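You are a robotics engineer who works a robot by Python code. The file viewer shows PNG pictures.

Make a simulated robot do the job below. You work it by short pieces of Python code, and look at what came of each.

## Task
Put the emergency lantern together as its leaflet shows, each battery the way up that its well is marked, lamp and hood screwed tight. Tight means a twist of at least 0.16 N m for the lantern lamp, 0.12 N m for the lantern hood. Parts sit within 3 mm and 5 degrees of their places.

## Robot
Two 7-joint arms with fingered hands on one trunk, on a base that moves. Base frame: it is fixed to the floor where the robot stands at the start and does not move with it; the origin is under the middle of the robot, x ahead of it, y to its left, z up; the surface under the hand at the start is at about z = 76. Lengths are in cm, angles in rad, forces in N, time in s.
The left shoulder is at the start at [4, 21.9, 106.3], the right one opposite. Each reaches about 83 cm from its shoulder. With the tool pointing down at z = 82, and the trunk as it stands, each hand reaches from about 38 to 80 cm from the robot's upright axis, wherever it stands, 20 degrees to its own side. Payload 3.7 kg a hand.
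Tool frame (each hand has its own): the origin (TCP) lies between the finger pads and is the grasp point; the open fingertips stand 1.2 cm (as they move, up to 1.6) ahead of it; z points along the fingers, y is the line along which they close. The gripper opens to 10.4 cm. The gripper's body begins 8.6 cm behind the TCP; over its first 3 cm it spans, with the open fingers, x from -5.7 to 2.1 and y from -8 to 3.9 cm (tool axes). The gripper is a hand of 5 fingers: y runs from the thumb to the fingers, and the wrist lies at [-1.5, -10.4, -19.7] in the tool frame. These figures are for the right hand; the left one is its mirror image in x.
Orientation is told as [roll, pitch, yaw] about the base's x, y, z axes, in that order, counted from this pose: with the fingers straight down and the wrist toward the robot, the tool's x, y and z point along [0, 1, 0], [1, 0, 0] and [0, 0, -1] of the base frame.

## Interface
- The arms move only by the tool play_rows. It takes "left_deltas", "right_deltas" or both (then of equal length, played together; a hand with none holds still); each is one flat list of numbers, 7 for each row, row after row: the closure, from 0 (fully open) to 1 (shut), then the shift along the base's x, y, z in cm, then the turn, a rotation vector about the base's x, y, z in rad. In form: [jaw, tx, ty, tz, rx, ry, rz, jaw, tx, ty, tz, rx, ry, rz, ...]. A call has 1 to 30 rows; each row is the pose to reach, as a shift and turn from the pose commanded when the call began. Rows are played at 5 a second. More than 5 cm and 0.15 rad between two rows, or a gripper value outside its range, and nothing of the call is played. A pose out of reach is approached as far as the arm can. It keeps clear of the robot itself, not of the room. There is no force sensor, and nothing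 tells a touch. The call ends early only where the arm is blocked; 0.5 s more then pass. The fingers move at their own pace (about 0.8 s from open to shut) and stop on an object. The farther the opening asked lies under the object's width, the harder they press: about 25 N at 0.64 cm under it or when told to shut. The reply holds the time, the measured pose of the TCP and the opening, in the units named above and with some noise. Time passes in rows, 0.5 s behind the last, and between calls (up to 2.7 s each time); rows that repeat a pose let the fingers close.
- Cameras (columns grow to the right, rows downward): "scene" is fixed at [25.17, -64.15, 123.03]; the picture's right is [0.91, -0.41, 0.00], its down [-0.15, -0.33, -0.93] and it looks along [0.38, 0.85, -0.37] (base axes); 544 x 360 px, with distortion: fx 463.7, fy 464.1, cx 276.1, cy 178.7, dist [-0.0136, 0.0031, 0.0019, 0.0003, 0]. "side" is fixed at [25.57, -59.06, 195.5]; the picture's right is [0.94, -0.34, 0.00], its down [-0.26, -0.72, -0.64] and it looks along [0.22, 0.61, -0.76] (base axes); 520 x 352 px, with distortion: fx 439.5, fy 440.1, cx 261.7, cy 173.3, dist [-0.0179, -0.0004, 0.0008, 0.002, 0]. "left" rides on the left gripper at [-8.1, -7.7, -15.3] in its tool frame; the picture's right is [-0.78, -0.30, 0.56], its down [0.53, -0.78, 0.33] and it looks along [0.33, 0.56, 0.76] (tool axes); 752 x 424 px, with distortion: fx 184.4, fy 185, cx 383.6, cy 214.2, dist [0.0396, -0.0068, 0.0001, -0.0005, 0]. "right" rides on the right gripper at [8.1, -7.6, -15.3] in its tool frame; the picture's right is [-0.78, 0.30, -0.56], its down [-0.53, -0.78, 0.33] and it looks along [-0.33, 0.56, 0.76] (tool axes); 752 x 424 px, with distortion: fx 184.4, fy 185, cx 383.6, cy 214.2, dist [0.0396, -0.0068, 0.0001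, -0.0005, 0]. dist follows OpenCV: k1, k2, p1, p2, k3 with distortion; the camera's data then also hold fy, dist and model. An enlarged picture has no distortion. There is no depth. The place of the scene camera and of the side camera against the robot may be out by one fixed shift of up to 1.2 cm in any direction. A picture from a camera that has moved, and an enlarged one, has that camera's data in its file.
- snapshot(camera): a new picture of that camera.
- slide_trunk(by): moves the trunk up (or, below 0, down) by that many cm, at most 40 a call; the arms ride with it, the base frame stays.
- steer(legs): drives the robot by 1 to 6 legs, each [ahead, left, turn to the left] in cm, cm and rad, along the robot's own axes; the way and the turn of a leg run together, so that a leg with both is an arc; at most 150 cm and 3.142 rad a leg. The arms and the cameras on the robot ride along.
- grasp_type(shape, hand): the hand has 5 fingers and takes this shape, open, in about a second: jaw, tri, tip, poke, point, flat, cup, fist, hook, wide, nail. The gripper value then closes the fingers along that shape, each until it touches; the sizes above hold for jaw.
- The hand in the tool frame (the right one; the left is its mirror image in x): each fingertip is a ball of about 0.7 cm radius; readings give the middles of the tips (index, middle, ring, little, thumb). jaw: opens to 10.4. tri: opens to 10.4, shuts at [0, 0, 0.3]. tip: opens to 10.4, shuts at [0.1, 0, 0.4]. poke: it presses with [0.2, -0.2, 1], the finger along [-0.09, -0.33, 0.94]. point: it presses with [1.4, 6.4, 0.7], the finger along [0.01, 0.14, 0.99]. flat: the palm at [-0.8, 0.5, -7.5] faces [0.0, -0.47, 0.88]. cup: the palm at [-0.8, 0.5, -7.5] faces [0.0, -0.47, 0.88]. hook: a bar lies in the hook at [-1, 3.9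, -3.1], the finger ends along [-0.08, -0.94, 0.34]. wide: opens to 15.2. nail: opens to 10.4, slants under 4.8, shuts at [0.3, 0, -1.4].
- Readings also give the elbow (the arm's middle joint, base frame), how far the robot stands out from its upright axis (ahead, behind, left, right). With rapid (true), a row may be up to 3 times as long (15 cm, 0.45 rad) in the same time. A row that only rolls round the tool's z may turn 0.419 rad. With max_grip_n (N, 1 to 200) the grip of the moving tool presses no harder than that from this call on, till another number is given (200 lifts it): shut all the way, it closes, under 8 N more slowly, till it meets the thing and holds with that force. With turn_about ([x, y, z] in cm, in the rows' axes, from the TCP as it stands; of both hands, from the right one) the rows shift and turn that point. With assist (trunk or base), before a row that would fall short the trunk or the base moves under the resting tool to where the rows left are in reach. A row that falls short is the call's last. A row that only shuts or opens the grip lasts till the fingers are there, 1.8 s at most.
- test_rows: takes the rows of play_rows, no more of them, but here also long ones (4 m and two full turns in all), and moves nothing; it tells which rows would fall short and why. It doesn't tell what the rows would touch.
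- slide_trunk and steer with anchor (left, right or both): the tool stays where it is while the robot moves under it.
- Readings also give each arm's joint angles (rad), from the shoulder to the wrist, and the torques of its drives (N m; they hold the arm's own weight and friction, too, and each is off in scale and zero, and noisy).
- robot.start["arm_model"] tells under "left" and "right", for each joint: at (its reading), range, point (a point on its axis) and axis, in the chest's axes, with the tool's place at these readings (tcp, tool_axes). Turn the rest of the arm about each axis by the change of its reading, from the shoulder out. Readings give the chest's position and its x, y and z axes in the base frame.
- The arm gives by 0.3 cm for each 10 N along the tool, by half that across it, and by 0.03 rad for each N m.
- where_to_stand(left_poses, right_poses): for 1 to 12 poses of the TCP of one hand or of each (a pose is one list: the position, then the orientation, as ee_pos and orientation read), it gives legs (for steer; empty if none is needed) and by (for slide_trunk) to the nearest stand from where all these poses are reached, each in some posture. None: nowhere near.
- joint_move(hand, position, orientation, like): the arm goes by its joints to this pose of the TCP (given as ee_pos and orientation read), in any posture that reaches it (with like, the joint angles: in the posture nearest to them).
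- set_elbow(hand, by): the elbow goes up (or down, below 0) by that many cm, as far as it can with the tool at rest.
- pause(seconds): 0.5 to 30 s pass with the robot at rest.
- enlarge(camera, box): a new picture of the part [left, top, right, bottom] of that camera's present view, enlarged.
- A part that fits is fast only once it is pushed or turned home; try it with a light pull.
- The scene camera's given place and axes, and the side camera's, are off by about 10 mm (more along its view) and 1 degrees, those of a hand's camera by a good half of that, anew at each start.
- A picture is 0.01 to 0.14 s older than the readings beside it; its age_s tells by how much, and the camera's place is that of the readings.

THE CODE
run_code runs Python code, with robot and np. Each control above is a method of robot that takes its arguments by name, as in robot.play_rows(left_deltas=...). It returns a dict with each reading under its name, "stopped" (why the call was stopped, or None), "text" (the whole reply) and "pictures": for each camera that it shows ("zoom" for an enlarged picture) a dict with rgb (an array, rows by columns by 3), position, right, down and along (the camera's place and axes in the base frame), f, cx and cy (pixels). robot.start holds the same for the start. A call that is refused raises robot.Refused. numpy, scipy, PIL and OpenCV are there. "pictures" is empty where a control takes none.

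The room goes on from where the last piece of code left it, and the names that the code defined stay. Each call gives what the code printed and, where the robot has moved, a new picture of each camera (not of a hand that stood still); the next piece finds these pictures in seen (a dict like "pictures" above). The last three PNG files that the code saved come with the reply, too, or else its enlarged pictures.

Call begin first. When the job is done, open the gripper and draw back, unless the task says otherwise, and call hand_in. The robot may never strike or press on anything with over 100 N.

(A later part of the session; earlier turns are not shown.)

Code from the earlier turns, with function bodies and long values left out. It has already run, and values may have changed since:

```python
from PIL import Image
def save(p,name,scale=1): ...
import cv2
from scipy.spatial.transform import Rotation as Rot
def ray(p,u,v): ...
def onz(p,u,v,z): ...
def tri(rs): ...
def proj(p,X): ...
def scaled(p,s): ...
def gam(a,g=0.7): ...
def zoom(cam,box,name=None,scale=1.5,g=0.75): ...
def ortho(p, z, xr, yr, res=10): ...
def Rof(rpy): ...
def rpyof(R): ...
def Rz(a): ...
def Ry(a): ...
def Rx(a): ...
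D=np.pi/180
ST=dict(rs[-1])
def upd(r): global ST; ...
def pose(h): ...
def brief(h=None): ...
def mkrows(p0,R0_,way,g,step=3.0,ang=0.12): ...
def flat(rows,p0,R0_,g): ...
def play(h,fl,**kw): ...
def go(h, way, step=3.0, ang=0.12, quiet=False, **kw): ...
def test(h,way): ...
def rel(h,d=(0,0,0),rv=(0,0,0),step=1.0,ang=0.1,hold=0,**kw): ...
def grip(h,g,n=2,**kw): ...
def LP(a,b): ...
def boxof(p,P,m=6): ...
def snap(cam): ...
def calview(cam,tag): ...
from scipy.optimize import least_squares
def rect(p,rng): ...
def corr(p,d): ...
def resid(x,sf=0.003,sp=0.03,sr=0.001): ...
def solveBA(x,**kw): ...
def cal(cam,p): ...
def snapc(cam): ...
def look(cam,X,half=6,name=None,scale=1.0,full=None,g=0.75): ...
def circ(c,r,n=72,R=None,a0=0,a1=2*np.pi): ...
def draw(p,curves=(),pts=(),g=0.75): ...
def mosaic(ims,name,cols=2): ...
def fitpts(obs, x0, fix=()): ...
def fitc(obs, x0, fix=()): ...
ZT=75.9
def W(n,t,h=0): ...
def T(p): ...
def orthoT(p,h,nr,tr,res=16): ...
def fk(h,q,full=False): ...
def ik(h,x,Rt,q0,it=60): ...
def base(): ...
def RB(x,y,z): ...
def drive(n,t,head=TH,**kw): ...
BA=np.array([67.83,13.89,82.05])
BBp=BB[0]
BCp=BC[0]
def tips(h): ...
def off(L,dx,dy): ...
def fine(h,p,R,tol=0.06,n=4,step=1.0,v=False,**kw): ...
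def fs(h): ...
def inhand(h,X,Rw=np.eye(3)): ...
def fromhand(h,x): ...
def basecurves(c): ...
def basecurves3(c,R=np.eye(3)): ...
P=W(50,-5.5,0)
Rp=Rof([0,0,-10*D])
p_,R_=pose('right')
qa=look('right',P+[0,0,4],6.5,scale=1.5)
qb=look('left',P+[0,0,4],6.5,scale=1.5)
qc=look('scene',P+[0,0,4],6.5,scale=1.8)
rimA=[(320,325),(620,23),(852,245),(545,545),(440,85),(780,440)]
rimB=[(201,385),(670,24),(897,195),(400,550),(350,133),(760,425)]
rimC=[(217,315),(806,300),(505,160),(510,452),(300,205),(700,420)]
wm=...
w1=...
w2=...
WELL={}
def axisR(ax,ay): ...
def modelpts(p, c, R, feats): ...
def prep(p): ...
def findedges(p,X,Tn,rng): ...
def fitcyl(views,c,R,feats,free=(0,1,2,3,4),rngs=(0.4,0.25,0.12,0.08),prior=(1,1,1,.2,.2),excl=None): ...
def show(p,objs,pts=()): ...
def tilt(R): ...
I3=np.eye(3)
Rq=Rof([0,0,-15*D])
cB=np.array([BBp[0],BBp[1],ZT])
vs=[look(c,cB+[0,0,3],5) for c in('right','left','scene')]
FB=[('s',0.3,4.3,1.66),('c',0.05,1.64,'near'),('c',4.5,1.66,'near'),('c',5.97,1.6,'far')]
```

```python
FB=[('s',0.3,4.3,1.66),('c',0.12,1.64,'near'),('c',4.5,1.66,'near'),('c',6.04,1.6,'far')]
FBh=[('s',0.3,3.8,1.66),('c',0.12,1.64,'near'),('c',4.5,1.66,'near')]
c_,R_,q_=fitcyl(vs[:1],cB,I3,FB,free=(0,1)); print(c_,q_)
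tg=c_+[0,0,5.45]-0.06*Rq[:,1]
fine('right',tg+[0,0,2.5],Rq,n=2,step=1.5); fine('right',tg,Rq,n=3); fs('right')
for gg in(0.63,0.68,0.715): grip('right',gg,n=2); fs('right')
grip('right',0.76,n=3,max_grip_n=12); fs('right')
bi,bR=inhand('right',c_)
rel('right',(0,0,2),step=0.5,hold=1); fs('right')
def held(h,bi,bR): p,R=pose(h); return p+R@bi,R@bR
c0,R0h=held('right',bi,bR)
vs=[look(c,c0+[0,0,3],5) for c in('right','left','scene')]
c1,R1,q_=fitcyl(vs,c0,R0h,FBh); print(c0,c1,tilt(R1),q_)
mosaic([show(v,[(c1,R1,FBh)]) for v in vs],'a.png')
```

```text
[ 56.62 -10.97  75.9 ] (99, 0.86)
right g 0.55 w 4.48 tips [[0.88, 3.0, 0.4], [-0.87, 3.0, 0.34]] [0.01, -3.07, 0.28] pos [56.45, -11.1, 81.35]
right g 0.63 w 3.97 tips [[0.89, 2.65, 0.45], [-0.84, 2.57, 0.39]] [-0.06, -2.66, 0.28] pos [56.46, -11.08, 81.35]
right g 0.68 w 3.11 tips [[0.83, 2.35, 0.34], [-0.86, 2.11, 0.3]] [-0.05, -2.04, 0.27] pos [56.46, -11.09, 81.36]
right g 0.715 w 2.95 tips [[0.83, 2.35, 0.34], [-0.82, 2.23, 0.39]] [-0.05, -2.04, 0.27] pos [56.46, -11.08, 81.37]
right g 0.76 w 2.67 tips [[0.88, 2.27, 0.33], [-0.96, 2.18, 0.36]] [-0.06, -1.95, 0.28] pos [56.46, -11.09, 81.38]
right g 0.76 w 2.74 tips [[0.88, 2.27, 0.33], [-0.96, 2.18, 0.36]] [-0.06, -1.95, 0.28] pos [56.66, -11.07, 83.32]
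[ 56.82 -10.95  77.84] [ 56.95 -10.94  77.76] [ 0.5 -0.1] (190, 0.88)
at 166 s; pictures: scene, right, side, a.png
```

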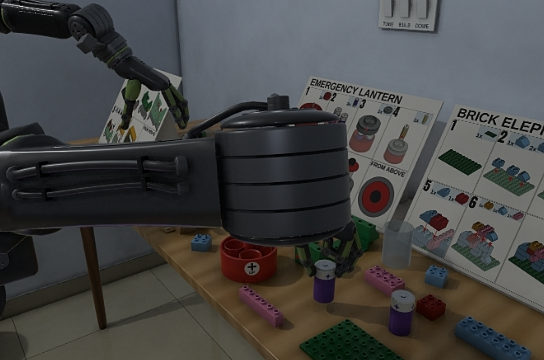

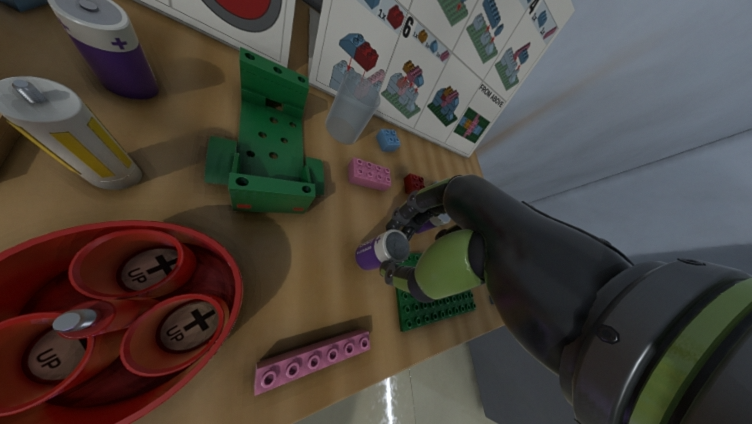

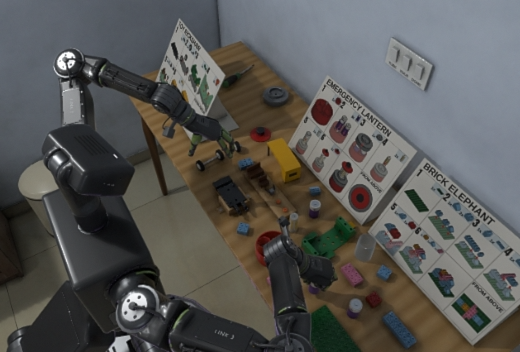

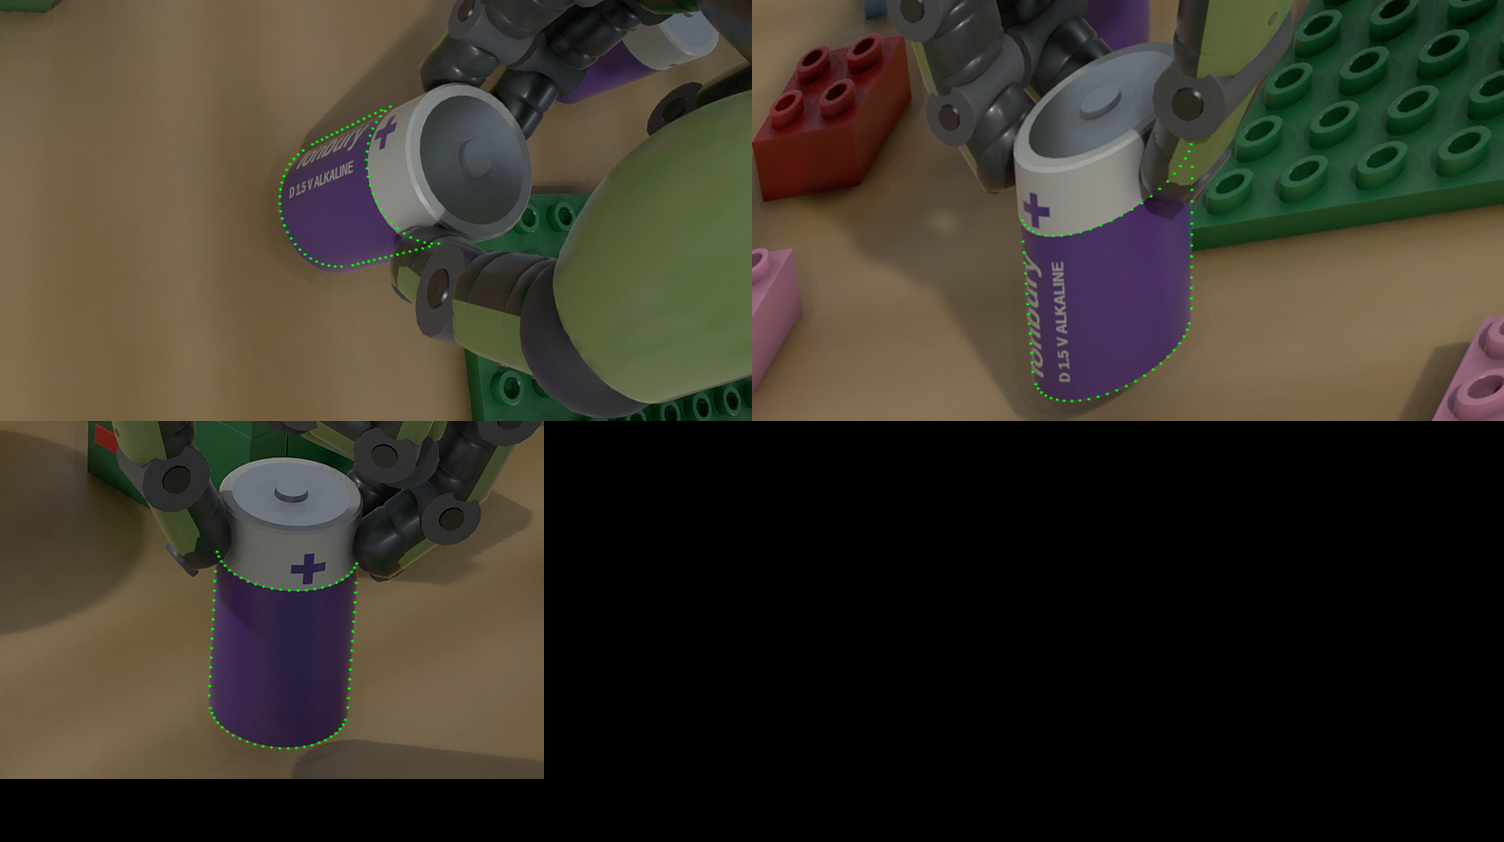

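```python
bi,bR=inhand('right',c1,R1)
BC0=np.array([50.21,4.79,ZT]); 
WP={k:np.array([v[0],v[1],ZT])-BC0 for k,v in WELL.items()}
FBASE=[('c',4.78,5.2,'all'),('s',0.8,4.5,5.2)]+[('c',4.4,2.0,'all',*w[:2]) for w in WP.values()]
def shifted(p,d):
    q=dict(p); q['position']=np.array(p['position'])+d; return q
def regviews(vs,c=None,F=None,v=True):
    c=BC0 if c is None else c; out=[]
    for p in vs:
        c2,_,q_=fitcyl([p],c,I3,F or FBASE,free=(0,1,2),rngs=(0.25,0.12,0.08),prior=(.2,.2,.1,1,1))
        if v: print('  reg',p['cam'],c2-c,q_)
        out.append(shifted(p,c-c2))
    return out
def moveobj(h,bi,bR,c,yawR=None,**kw):
    # put the held object's origin at c, upright
    p,R=pose(h); Rb=yawR if yawR is not None else R
    z=(Rb@bR)[:,2]; ax=np.cross(z,[0,0,1.]); Rn=Rot.from_rotvec(ax).as_matrix()@Rb
    return np.array(c)-Rn@bi,Rn
w2=BC0+WP['p2']
pa_,Ra_=moveobj('right',bi,bR,[c1[0],c1[1],ZT+9]); pb_,Rb_=moveobj('right',bi,bR,w2+[0,-0.3,9])
go('right',[(pa_,Ra_),(pb_,Rb_)],step=1.5)
fine('right',*moveobj('right',bi,bR,w2+[0,0,5.3]),n=3)
def measure(h,F,cams=('right','left','scene'),half=7.5,ctr=None,reg=True,name='a.png',Fb=None,**kw):
    global bi,bR
    c0,R0h=held(h,bi,bR); ctr=(BC0+[0,0,6]+0.3*(c0-BC0)*[1,1,0]) if ctr is None else ctr
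    vs=[look(c,ctr,half,scale=1.3 if c in('scene','side') else 1) for c in cams]
    if reg: vs=regviews(vs,F=Fb)
    c1,R1,q_=fitcyl(vs,c0,R0h,F,**kw); print('pred',c0,'fit',c1,'tilt',tilt(R1),q_)
    if name: mosaic([show(v,[(c1,R1,F)]+([(BC0,I3,Fb or FBASE)] if reg else [])) for v in vs],name)
    bi,bR=inhand(h,c1,R1)
    return c1,R1
c1,R1=measure('right',FBh); print('off',c1-w2)
```

```text
right pos [49.12, 1.42, 90.52] rpy [ -0.1  -0.5 -15. ] w 2.8 q [ 1.96  0.56 -1.84  2.2  -1.91  1.66 -1.06] elb [42.06, -25.56, 116.64]
  reg right [ 0.08 -0.09  0.24] (199, 0.77)
  reg left [-0.04  0.01  0.07] (187, 0.83)
  reg scene [ 0.08  0.18 -0.08] (155, 0.85)
pred [49.45  2.1  81.11] fit [49.38  1.99 81.05] tilt [0.7 0.9] (216, 0.91)
off [-0.11 -0.06  5.15]
at 172 s; pictures: scene, right, side, a.png
```

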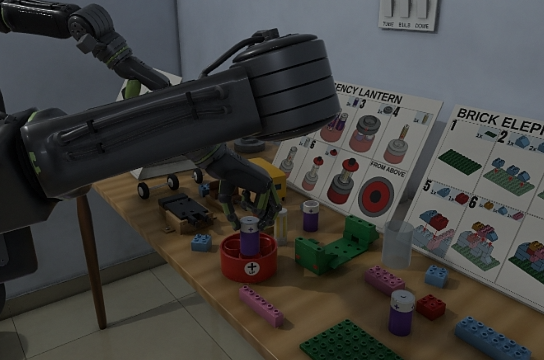

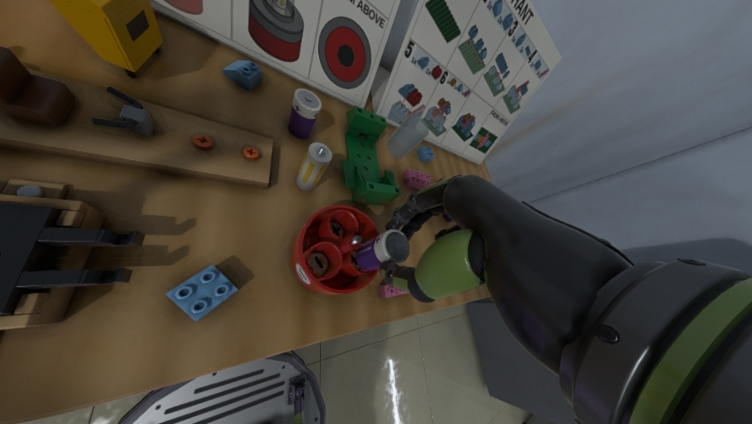

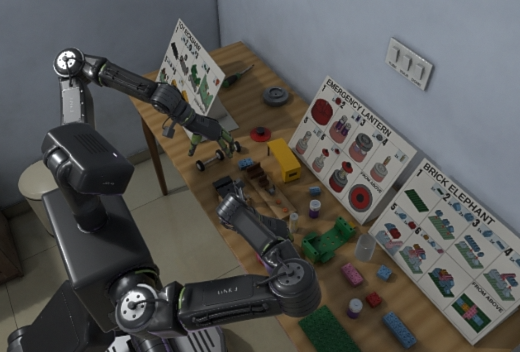

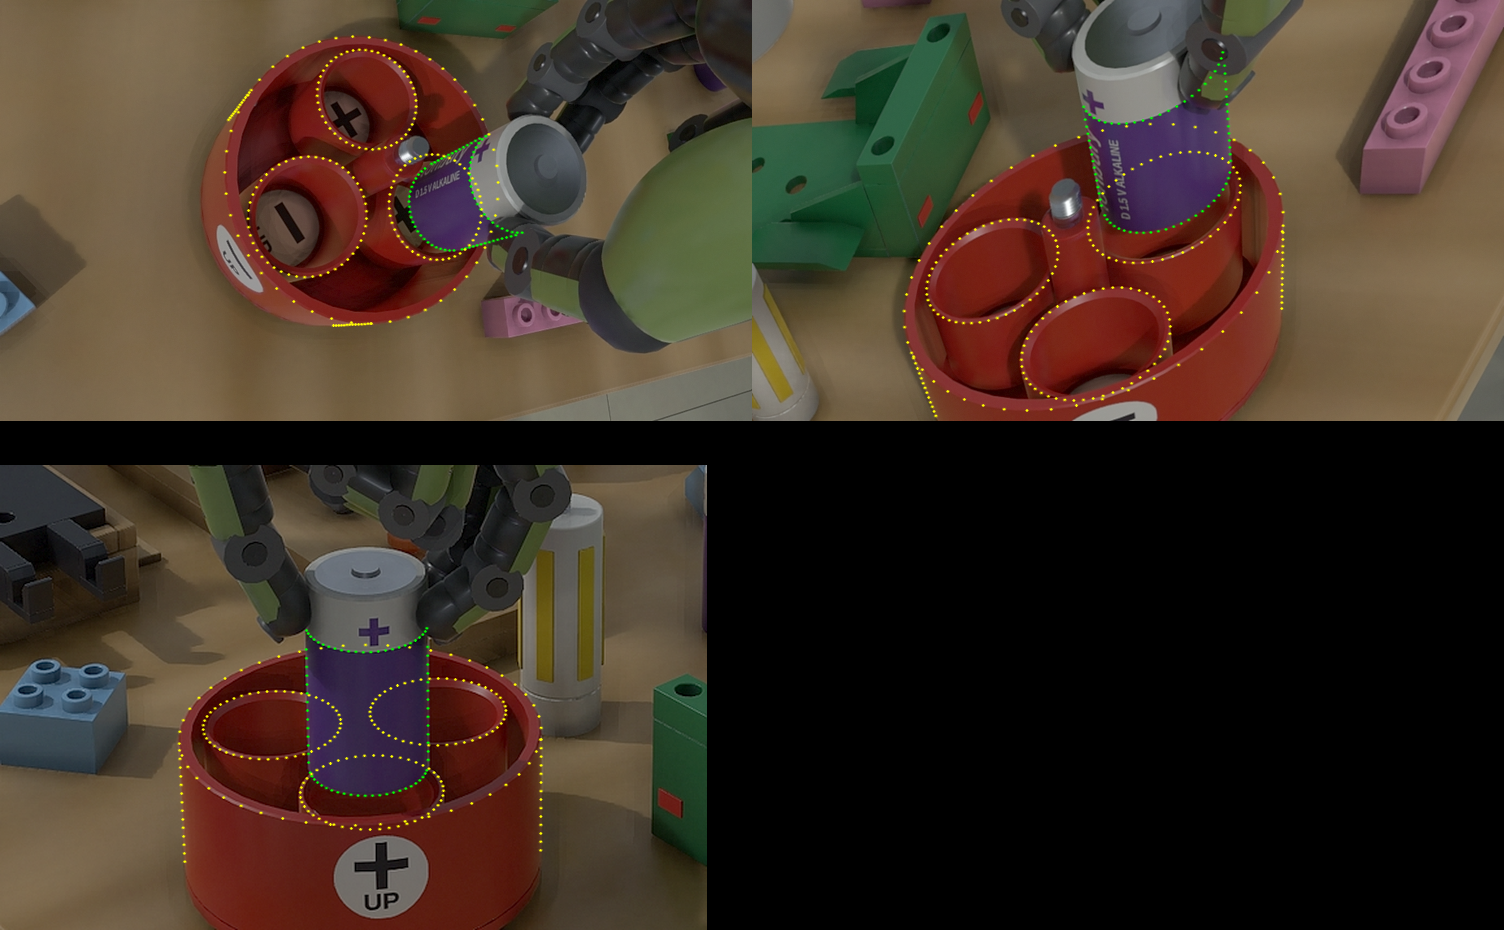

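```python
def descend(h,w,hs,step=0.4,gain=0.7):
    for hh in hs:
        pt,Rt=moveobj(h,bi,bR,w+[0,0,hh]); pm,Rm=pose(h); d=pt-pm; d[:2]*=gain
        r=rel(h,d,gain*Rot.from_matrix(Rt@Rm.T).as_rotvec(),step=step,hold=1)
        print('  h',hh,'obj off',held(h,bi,bR)[0]-w,'tq',np.array(ST[h+'_joint torques']),'w',ST[h+'_gripper_width'])
        if r['stopped']: break
descend('right',w2,[4.75,4.2,3.4])
FBt=[('s',2.5,4.2,1.66),('c',4.5,1.66,'near'),('c',6.04,1.6,'far')]
c1,R1=measure('right',FBt); print('off',c1-w2)
```

```text
h 4.75 obj off [ 0.11 -0.12  4.78] tq [16.06 -0.74  7.97 -2.77 -1.08  0.52 -0.04] w 2.8
  h 4.2 obj off [0.   0.07 4.24] tq [16.36 -0.57  8.04 -2.51 -1.03  0.6  -0.07] w 2.8
  h 3.4 obj off [0.14 0.05 3.39] tq [16.38 -0.64  7.89 -2.78 -1.09  0.47 -0.18] w 2.8
  reg right [ 0.09 -0.25 -0.42] (185, 0.47)
  reg left [-0.06  0.01  0.06] (196, 0.76)
  reg scene [ 0.1   0.26 -0.14] (164, 0.77)
pred [49.63  2.1  79.29] fit [49.53  2.21 79.29] tilt [-1.3 -0.6] (193, 0.76)
off [0.04 0.15 3.39]
at 175 s; pictures: scene, right, side, a.png
```

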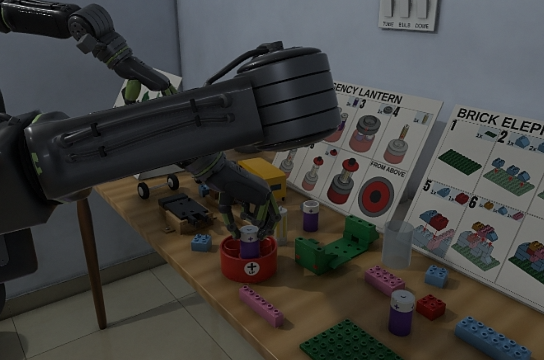

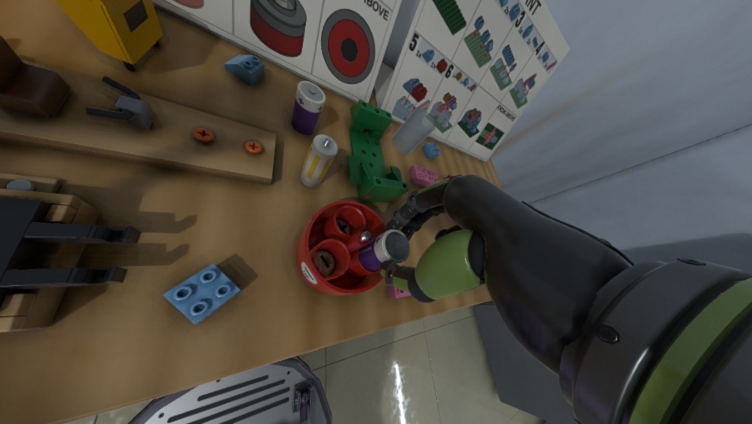

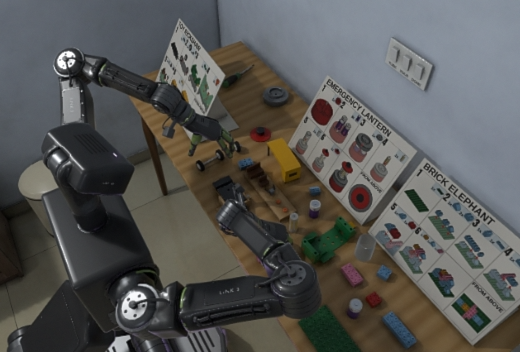

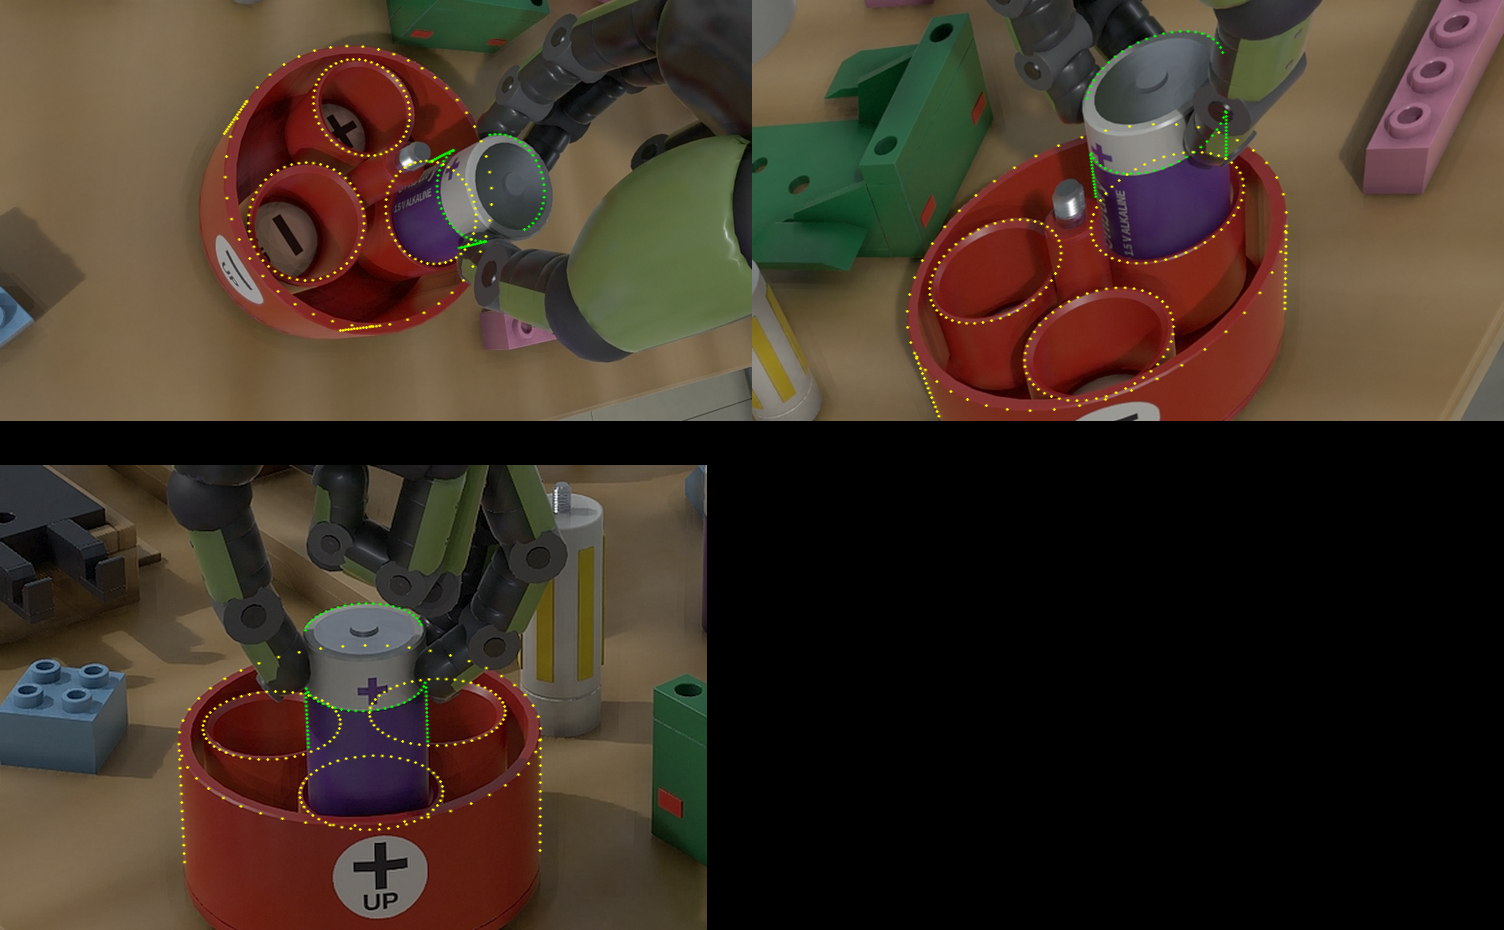

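```python
def down(h,dz,n=1,step=0.4,keep=None):
    for i in range(n):
        pm,Rm=pose(h); d=np.array([0,0,-dz/n])
        if keep is not None: d[:2]=0.5*(keep[:2]-pm[:2])
        r=rel(h,d,step=step,hold=1); print('  z',np.array(ST[h+'_ee_pos'])-[0,0,ZT],'tq',np.array(ST[h+'_joint torques']),'w',ST[h+'_gripper_width'])
        if r['stopped']: break
k_=pose('right')[0]-[0.05,0.03,0]
down('right',2.6,4,keep=k_)
c0,R0h=held('right',bi,bR); vs=[look(c,BC0+[0,0,5],7,scale=1.3 if c=='scene' else 1) for c in('left','scene')]
c1,R1,q_=fitcyl(vs,c0,I3,FBt[1:],free=(0,1,2)); print(c0-w2,c1-w2,q_)
ims=[show(v,[(c1,R1,FBt[1:])]) for v in vs]
for gg in(0.70,0.66,0.62): grip('right',gg,n=1)
rel('right',(0,0,5),step=1.2)
vs=[look(c,BC0+[0,0,5],7,scale=1.3 if c=='scene' else 1) for c in('left','scene')]
c1,R1,q_=fitcyl(vs,c1,I3,FBt[1:],free=(0,1,2)); print(c1-w2,q_)
ims+=[show(v,[(c1,R1,FBt[1:])]) for v in vs]; mosaic(ims,'a.png')
```

```text
z [48.98  2.    8.35] tq [16.38 -0.36  8.14 -2.73 -0.96  0.54 -0.17] w 2.8
  z [49.26  2.    7.72] tq [16.68 -0.53  7.89 -2.38 -1.11  0.62 -0.07] w 2.82
  z [49.03  1.87  6.97] tq [16.24 -1.3   7.84 -2.   -0.99  0.61 -0.03] w 2.78
  z [49.33  1.98  6.4 ] tq [15.9  -0.47  7.42 -2.78 -1.18  0.53 -0.17] w 2.78
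[0.09 0.14 0.78] [ 0.09 -0.02  0.81] (89, 0.84)
[ 0.06 -0.08  0.58] (95, 0.89)
at 182 s; pictures: scene, right, side, a.png
```

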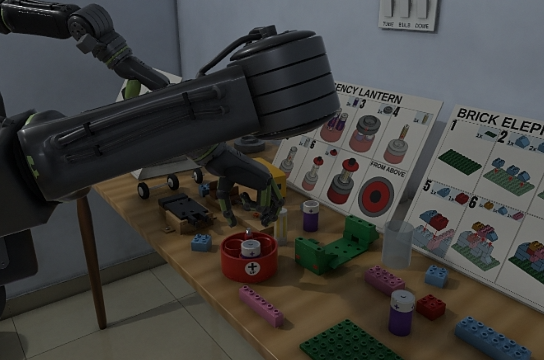

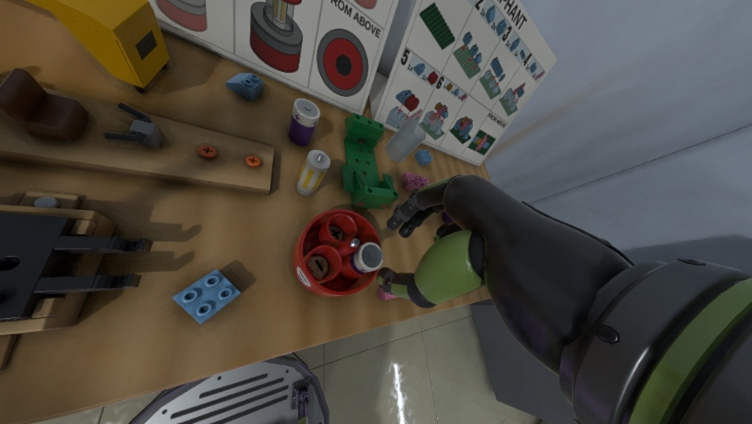

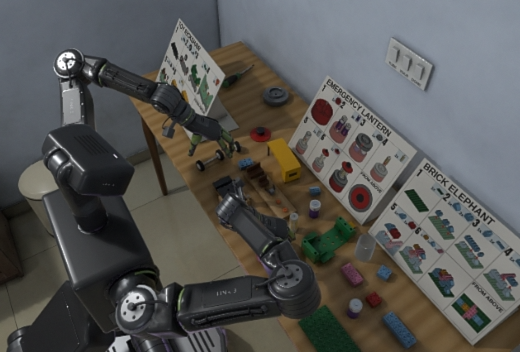

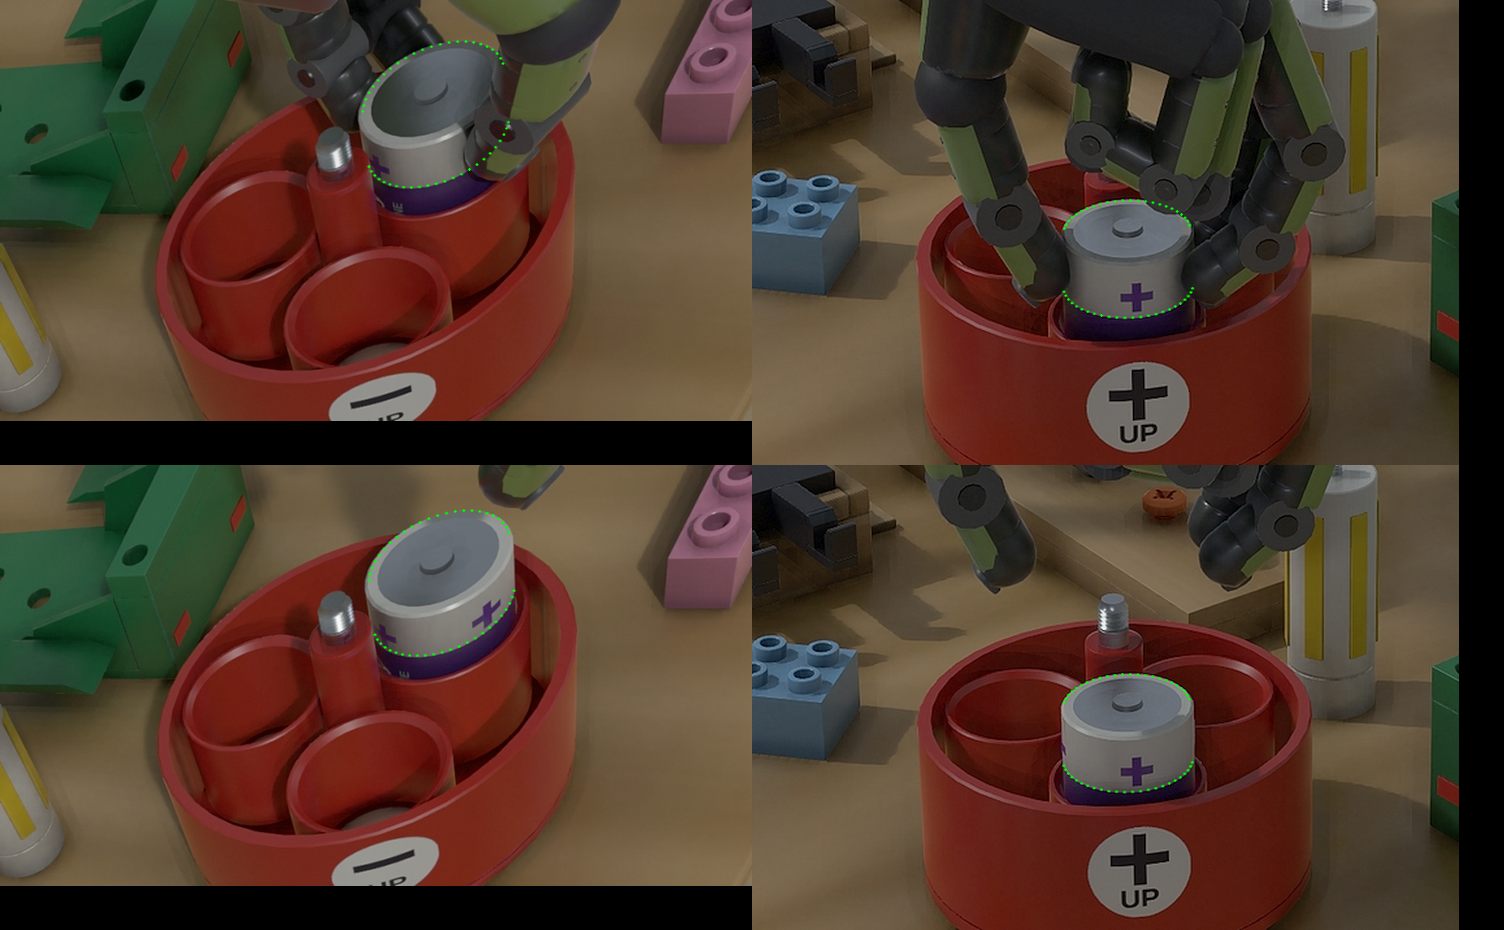

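```python
def pickbat(h,X,R,hg=5.45):
    global bi,bR
    c_=np.array([X[0],X[1],ZT]); grip(h,0.55)
    go(h,[(c_+[0,0,11],R)],step=2.5,quiet=True)
    v=look(h,c_+[0,0,3],5); c_,_,q_=fitcyl([v],c_,I3,FB,free=(0,1)); print('bat',c_,q_); im=show(v,[(c_,I3,FB)])
    tg=c_+[0,0,hg]-0.06*R[:,1]
    fine(h,tg+[0,0,2.5],R,n=2,step=1.5); fine(h,tg,R,n=3)
    for gg in(0.63,0.68,0.715): grip(h,gg,n=2)
    grip(h,0.76,n=3,max_grip_n=12); fs(h)
    bi,bR=inhand(h,c_)
    rel(h,(0,0,2),step=0.5,hold=1); fs(h)
    return im
p_,R_=pose('right'); go('right',[([p_[0]+1,p_[1]-3,ZT+14],Rq)])
im=pickbat('right',BCp,Rq)
c0,_=held('right',bi,bR)
c1,R1=measure('right',FBh,cams=('right','left','scene'),ctr=c0+[0,0,3],half=5,reg=False)
Image.fromarray(im).save('b.png')
```

```text
right pos [50.32, -1.07, 89.88] rpy [ -0.1   0.3 -15.1] w 3.9 q [ 1.97  0.66 -1.87  2.22 -1.93  1.61 -1.13] elb [41.45, -28.65, 115.68]
bat [ 64.69 -20.23  75.9 ] (99, 0.88)
right g 0.76 w 2.94 tips [[0.82, 2.13, 0.42], [-0.84, 2.2, 0.29]] [0.02, -1.97, 0.27] pos [64.65, -20.19, 81.23]
right g 0.76 w 2.92 tips [[0.71, 2.19, 0.27], [-0.86, 2.19, 0.4]] [0.02, -1.97, 0.27] pos [64.68, -20.29, 83.24]
pred [ 64.72 -20.33  77.91] fit [ 64.89 -20.36  77.86] tilt [-0.1 -1.3] (166, 0.9)
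at 196 s; pictures: scene, right, side, a.png, b.png
```

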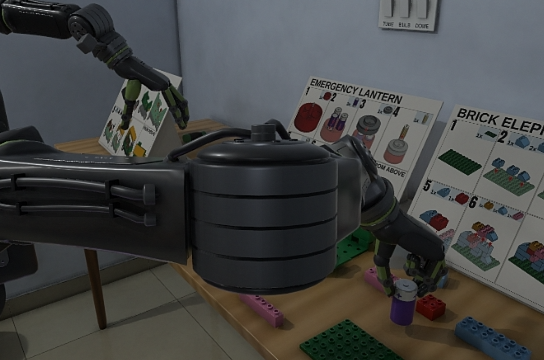

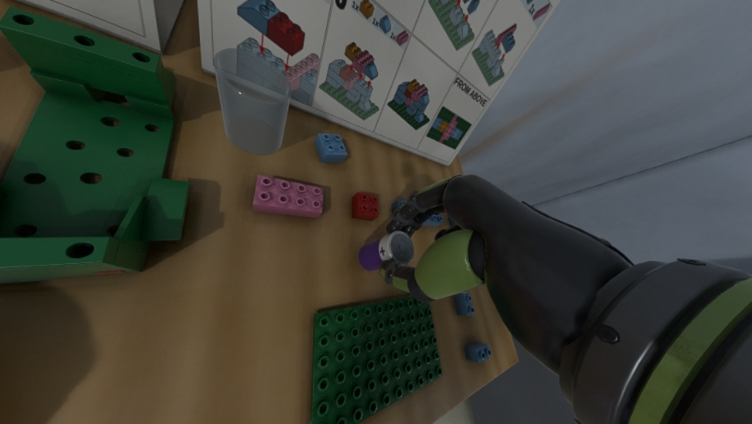

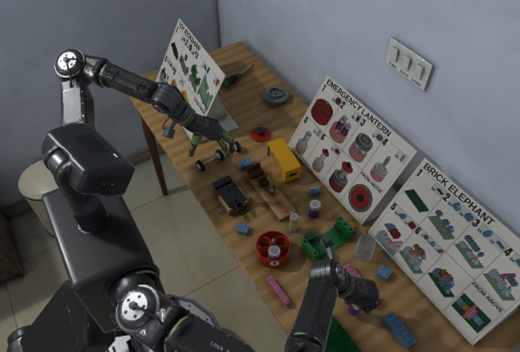

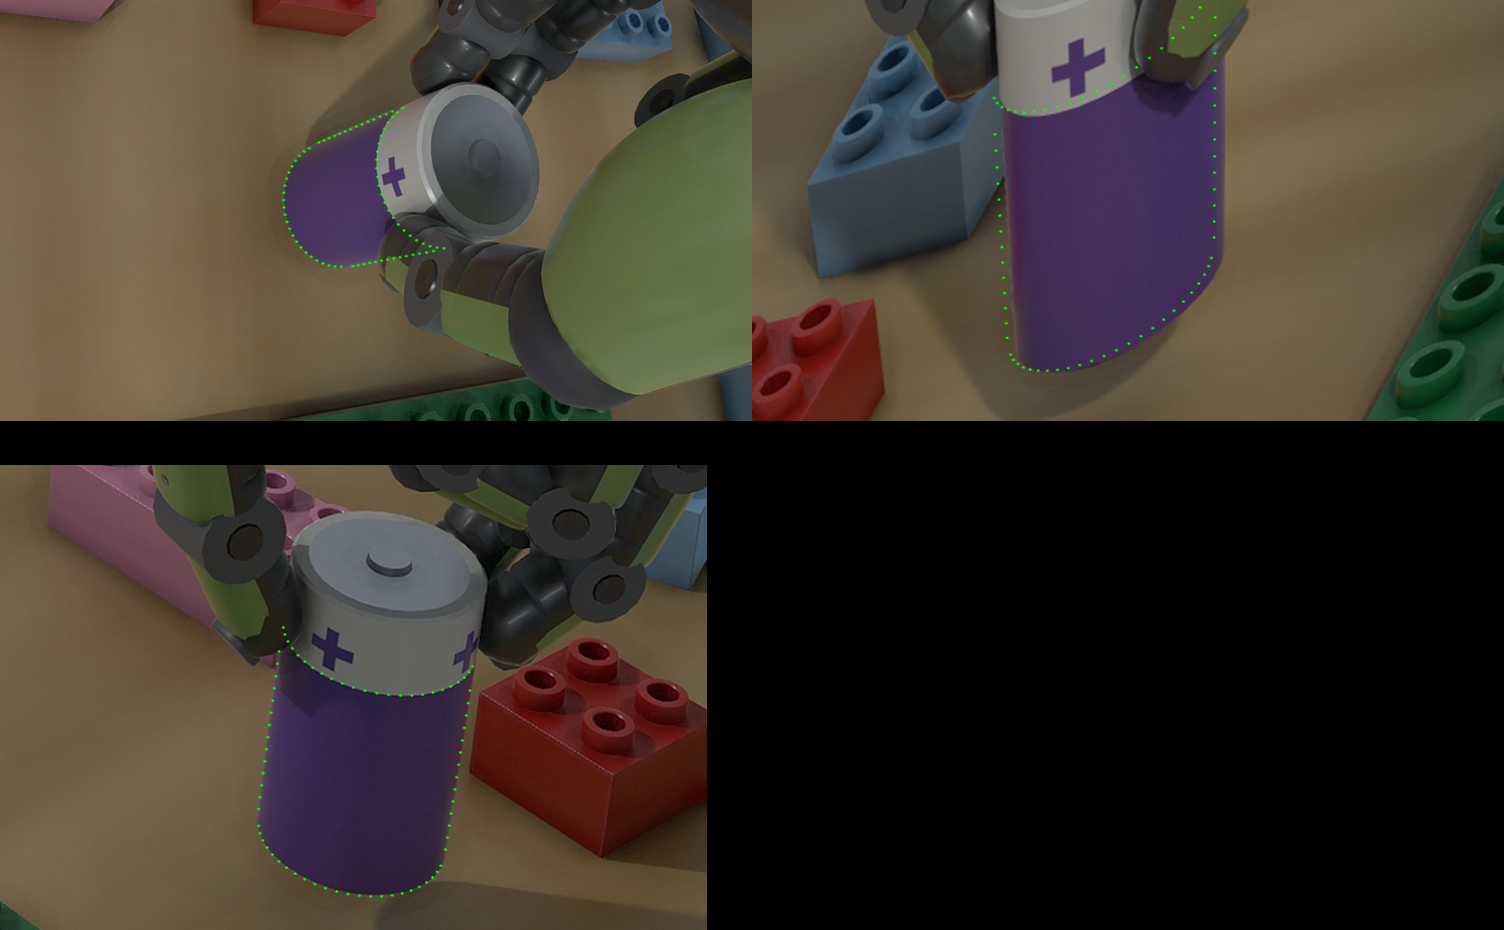

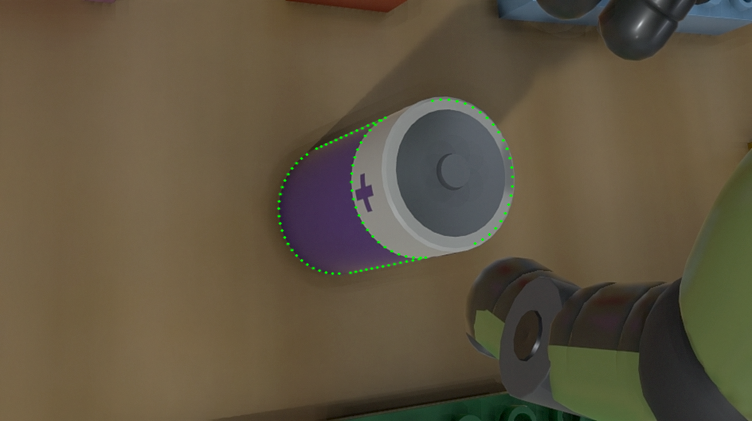

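```python
FBASE=[('c',4.78,5.2,'all'),('c',4.78,4.87,'all'),('s',0.8,4.5,5.2)]+[('c',4.4,2.0,'all',*w[:2]) for w in WP.values()]
def regviews(vs,c=None,F=None,v=True):
    c=BC0 if c is None else c; out=[]
    for p in vs:
        c2,_,q_=fitcyl([p],c,I3,F or FBASE,free=(0,1),rngs=(0.25,0.12,0.08),prior=(.3,.3,.1,1,1))
        if v: print('  reg',p['cam'],c2-c,q_)
        out.append(shifted(p,c-c2))
    return out
w1=BC0+WP['p1']; Rr=Rof([0,0,-52*D])
c0,_=held('right',bi,bR)
go('right',[moveobj('right',bi,bR,[c0[0],c0[1],ZT+9.5]),moveobj('right',bi,bR,w1+[0.3,0,9.5],Rr)],step=1.5)
fine('right',*moveobj('right',bi,bR,w1+[0.05,0,5.3],Rr),n=3)
c1,R1=measure('right',FBh); print('off',c1-w1)
```

```text
right pos [52.85, 5.93, 90.75] rpy [ -1.5  -0.3 -51.8] w 2.89 q [ 2.04  0.19 -1.99  1.69 -1.52  1.75 -0.68] elb [42.67, -14.32, 119.62]
  reg right [ 0.05 -0.1   0.  ] (210, 0.8)
  reg left [0.12 0.05 0.  ] (215, 0.8)
  reg scene [0.1  0.07 0.  ] (207, 0.72)
pred [53.14  5.48 81.11] fit [52.84  5.47 81.12] tilt [0.4 0.7] (200, 0.86)
off [-0.08 -0.07  5.22]
at 205 s; pictures: scene, right, side, a.png
```

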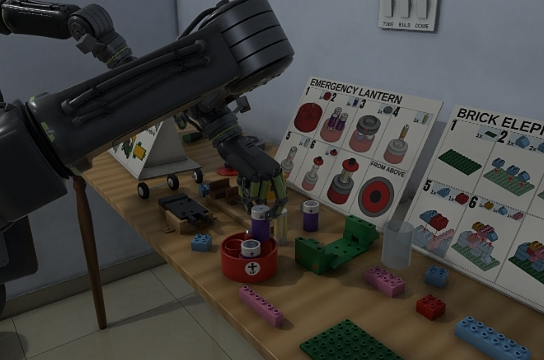

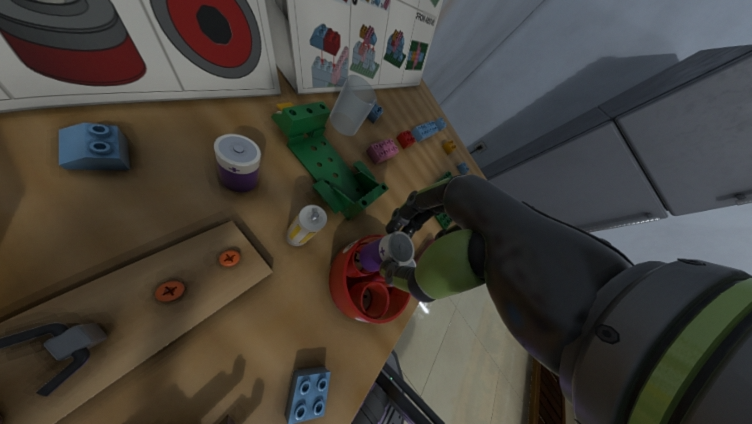

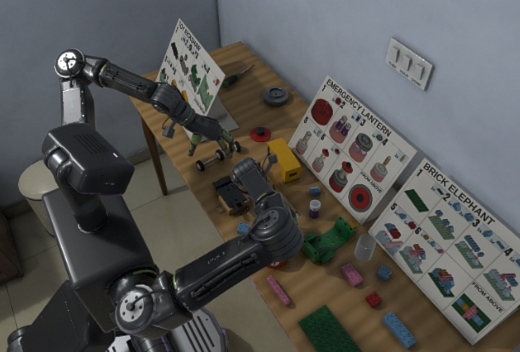

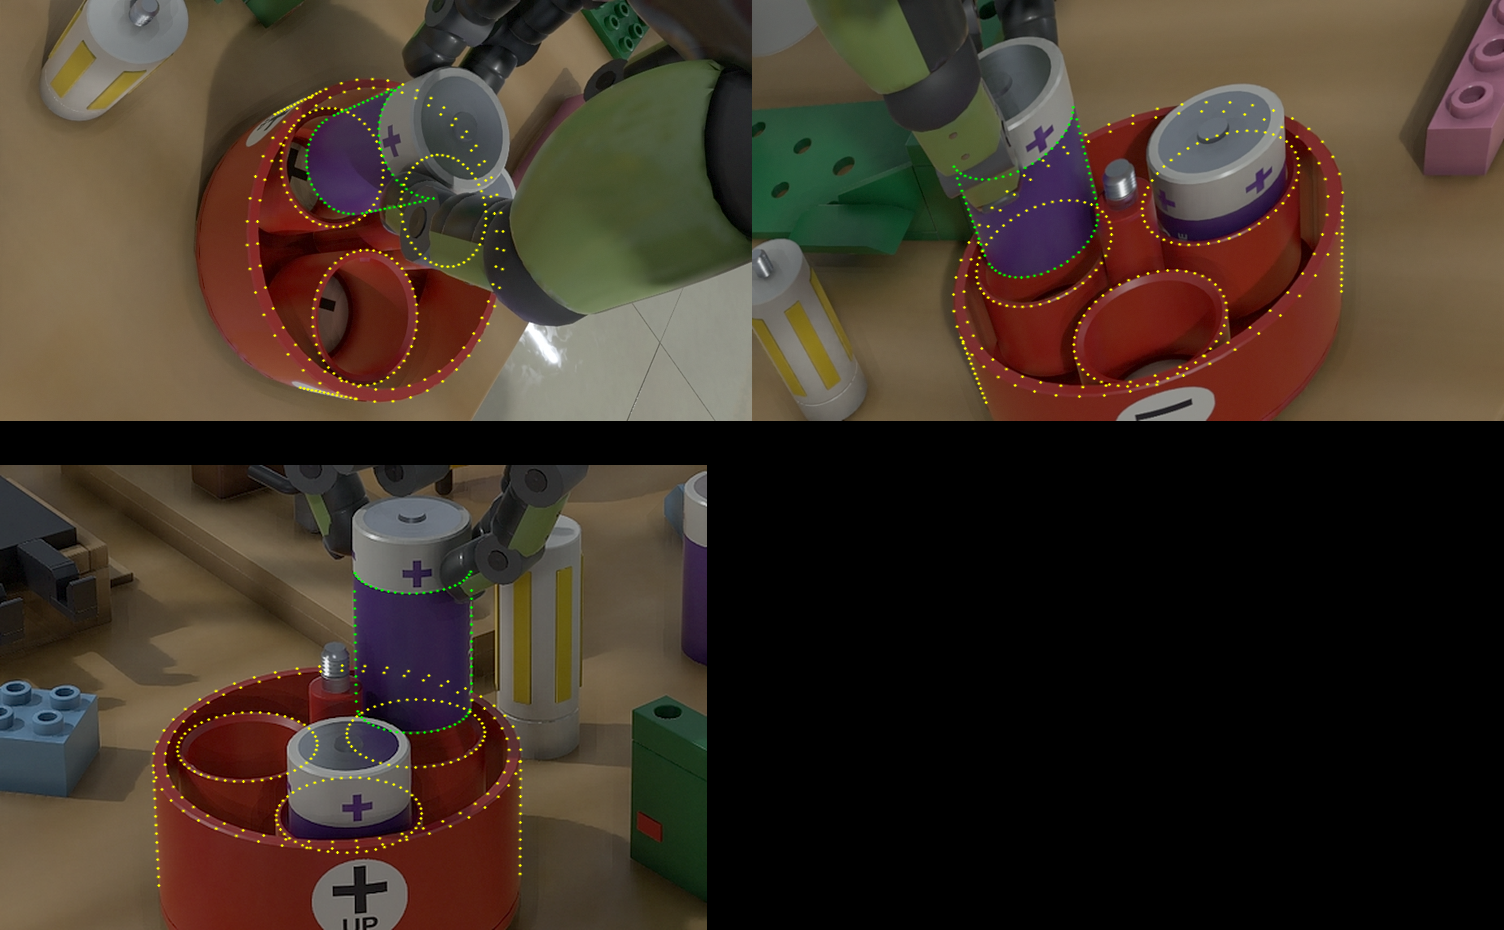

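```python
descend('right',w1,[4.7,3.9],gain=0.5)
down('right',1.0,1); 
c0,_=held('right',bi,bR)
c1,R1=measure('right',FBt,cams=('left','scene'),name='a.png'); print('off',c1-w1)
```

```text
h 4.7 obj off [-0.09 -0.02  4.96] tq [18.13 -0.24  7.04 -3.86 -0.72  0.7  -0.12] w 2.89
  h 3.9 obj off [-0.06  0.09  3.59] tq [18.67 -0.15  6.91 -3.5  -0.68  0.7  -0.11] w 2.89
  z [52.94  5.9   8.21] tq [19.06 -0.33  7.23 -3.49 -0.37  0.63 -0.11] w 2.88
  reg left [0.12 0.05 0.  ] (226, 0.78)
  reg scene [0.1  0.08 0.  ] (213, 0.73)
pred [52.72  5.64 78.73] fit [52.97  5.52 78.69] tilt [-1.6  1.1] (110, 0.86)
off [ 0.05 -0.02  2.79]
at 207 s; pictures: scene, right, side, a.png
```

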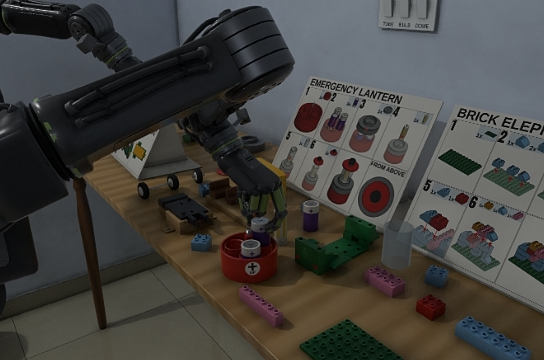

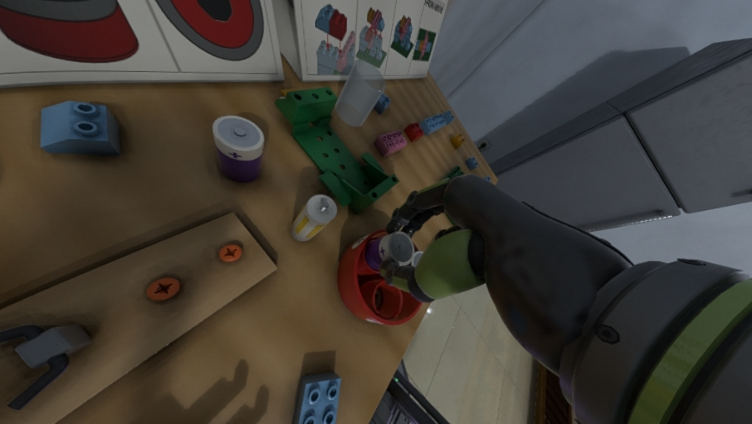

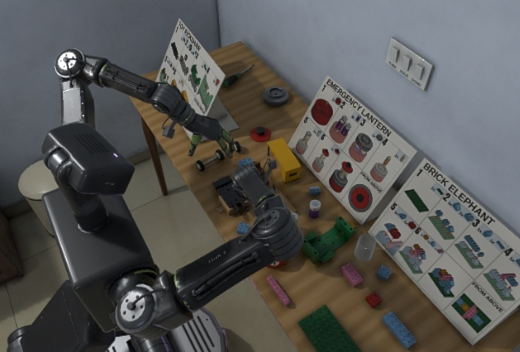

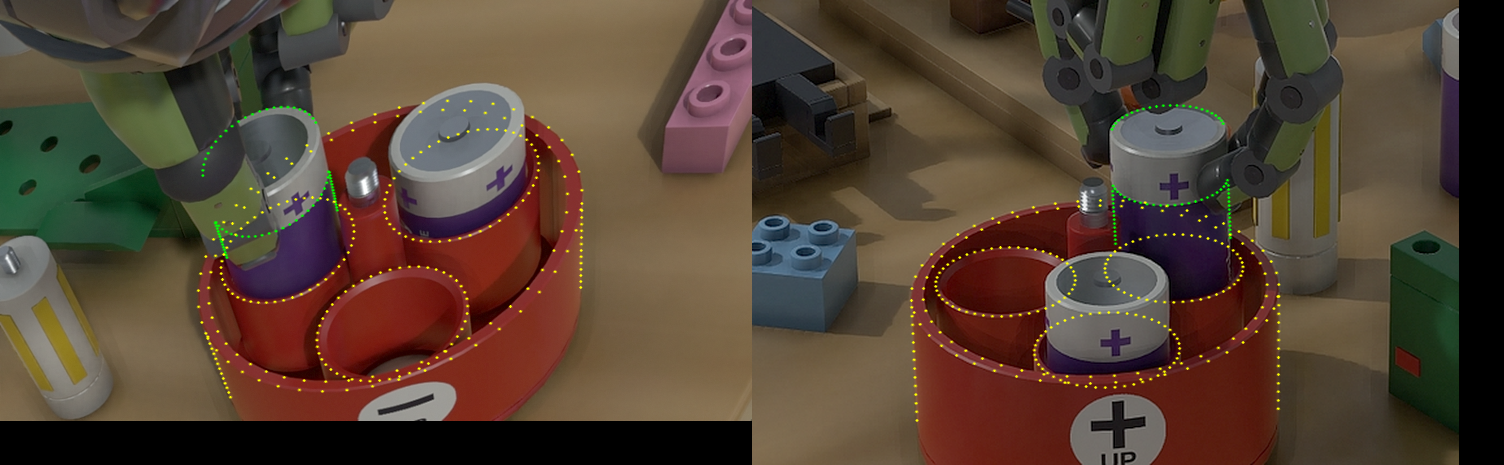

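```python
down('right',2.05,2)
for gg in(0.70,0.66,0.62): grip('right',gg,n=1)
rel('right',(0,0,7),step=1.2)
vs=[look(c,BC0+[0,0,5],7,scale=1.3 if c=='scene' else 1) for c in('left','scene')]
c1,R1,q_=fitcyl(vs,w1+[0.1,0.05,0.6],I3,FBt[1:],free=(0,1,2)); print(c1-w1,q_)
ims=[show(v,[(c1,R1,FBt[1:])]) for v in vs]; mosaic(ims,'b.png')
go('right',[([60,9,ZT+15],Rq)])
im=pickbat('right',BA,Rq,hg=5.3)
c0,_=held('right',bi,bR)
c1,R1=measure('right',FBh,cams=('right','left','scene'),ctr=c0+[0,0,3],half=5,reg=False)
print(bi,bR)
```

```text
z [52.96  5.94  7.17] tq [18.79  0.87  6.86 -3.44 -0.67  0.76 -0.11] w 2.88
  z [52.99  5.9   6.16] tq [18.77 -0.17  6.86 -3.53 -0.66  0.81 -0.06] w 2.88
[0.06 0.19 0.52] (86, 0.88)
right pos [59.69, 8.97, 90.8] rpy [ -0.1   0.  -14.9] w 4.1 q [ 2.01  0.29 -2.    1.66 -1.81  1.39 -1.3 ] elb [42.91, -17.67, 118.46]
bat [67.83 13.89 75.9 ] (95, 0.84)
right g 0.76 w 2.73 tips [[0.8, 2.16, 0.4], [-0.92, 2.01, 0.36]] [0.02, -1.98, 0.3] pos [67.75, 13.96, 81.23]
right g 0.76 w 2.79 tips [[0.85, 2.02, 0.41], [-0.92, 2.01, 0.36]] [0.06, -2.1, 0.24] pos [67.84, 13.99, 83.3]
pred [67.92 13.92 77.97] fit [68.07 14.16 77.95] tilt [-0.  -1.6] (178, 0.86)
[0.21 0.2  5.35] [[ 0.26  0.96 -0.02]
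 [ 0.96 -0.26  0.  ]
 [-0.   -0.02 -1.  ]]
at 226 s; pictures: scene, right, side, b.png, a.png
```

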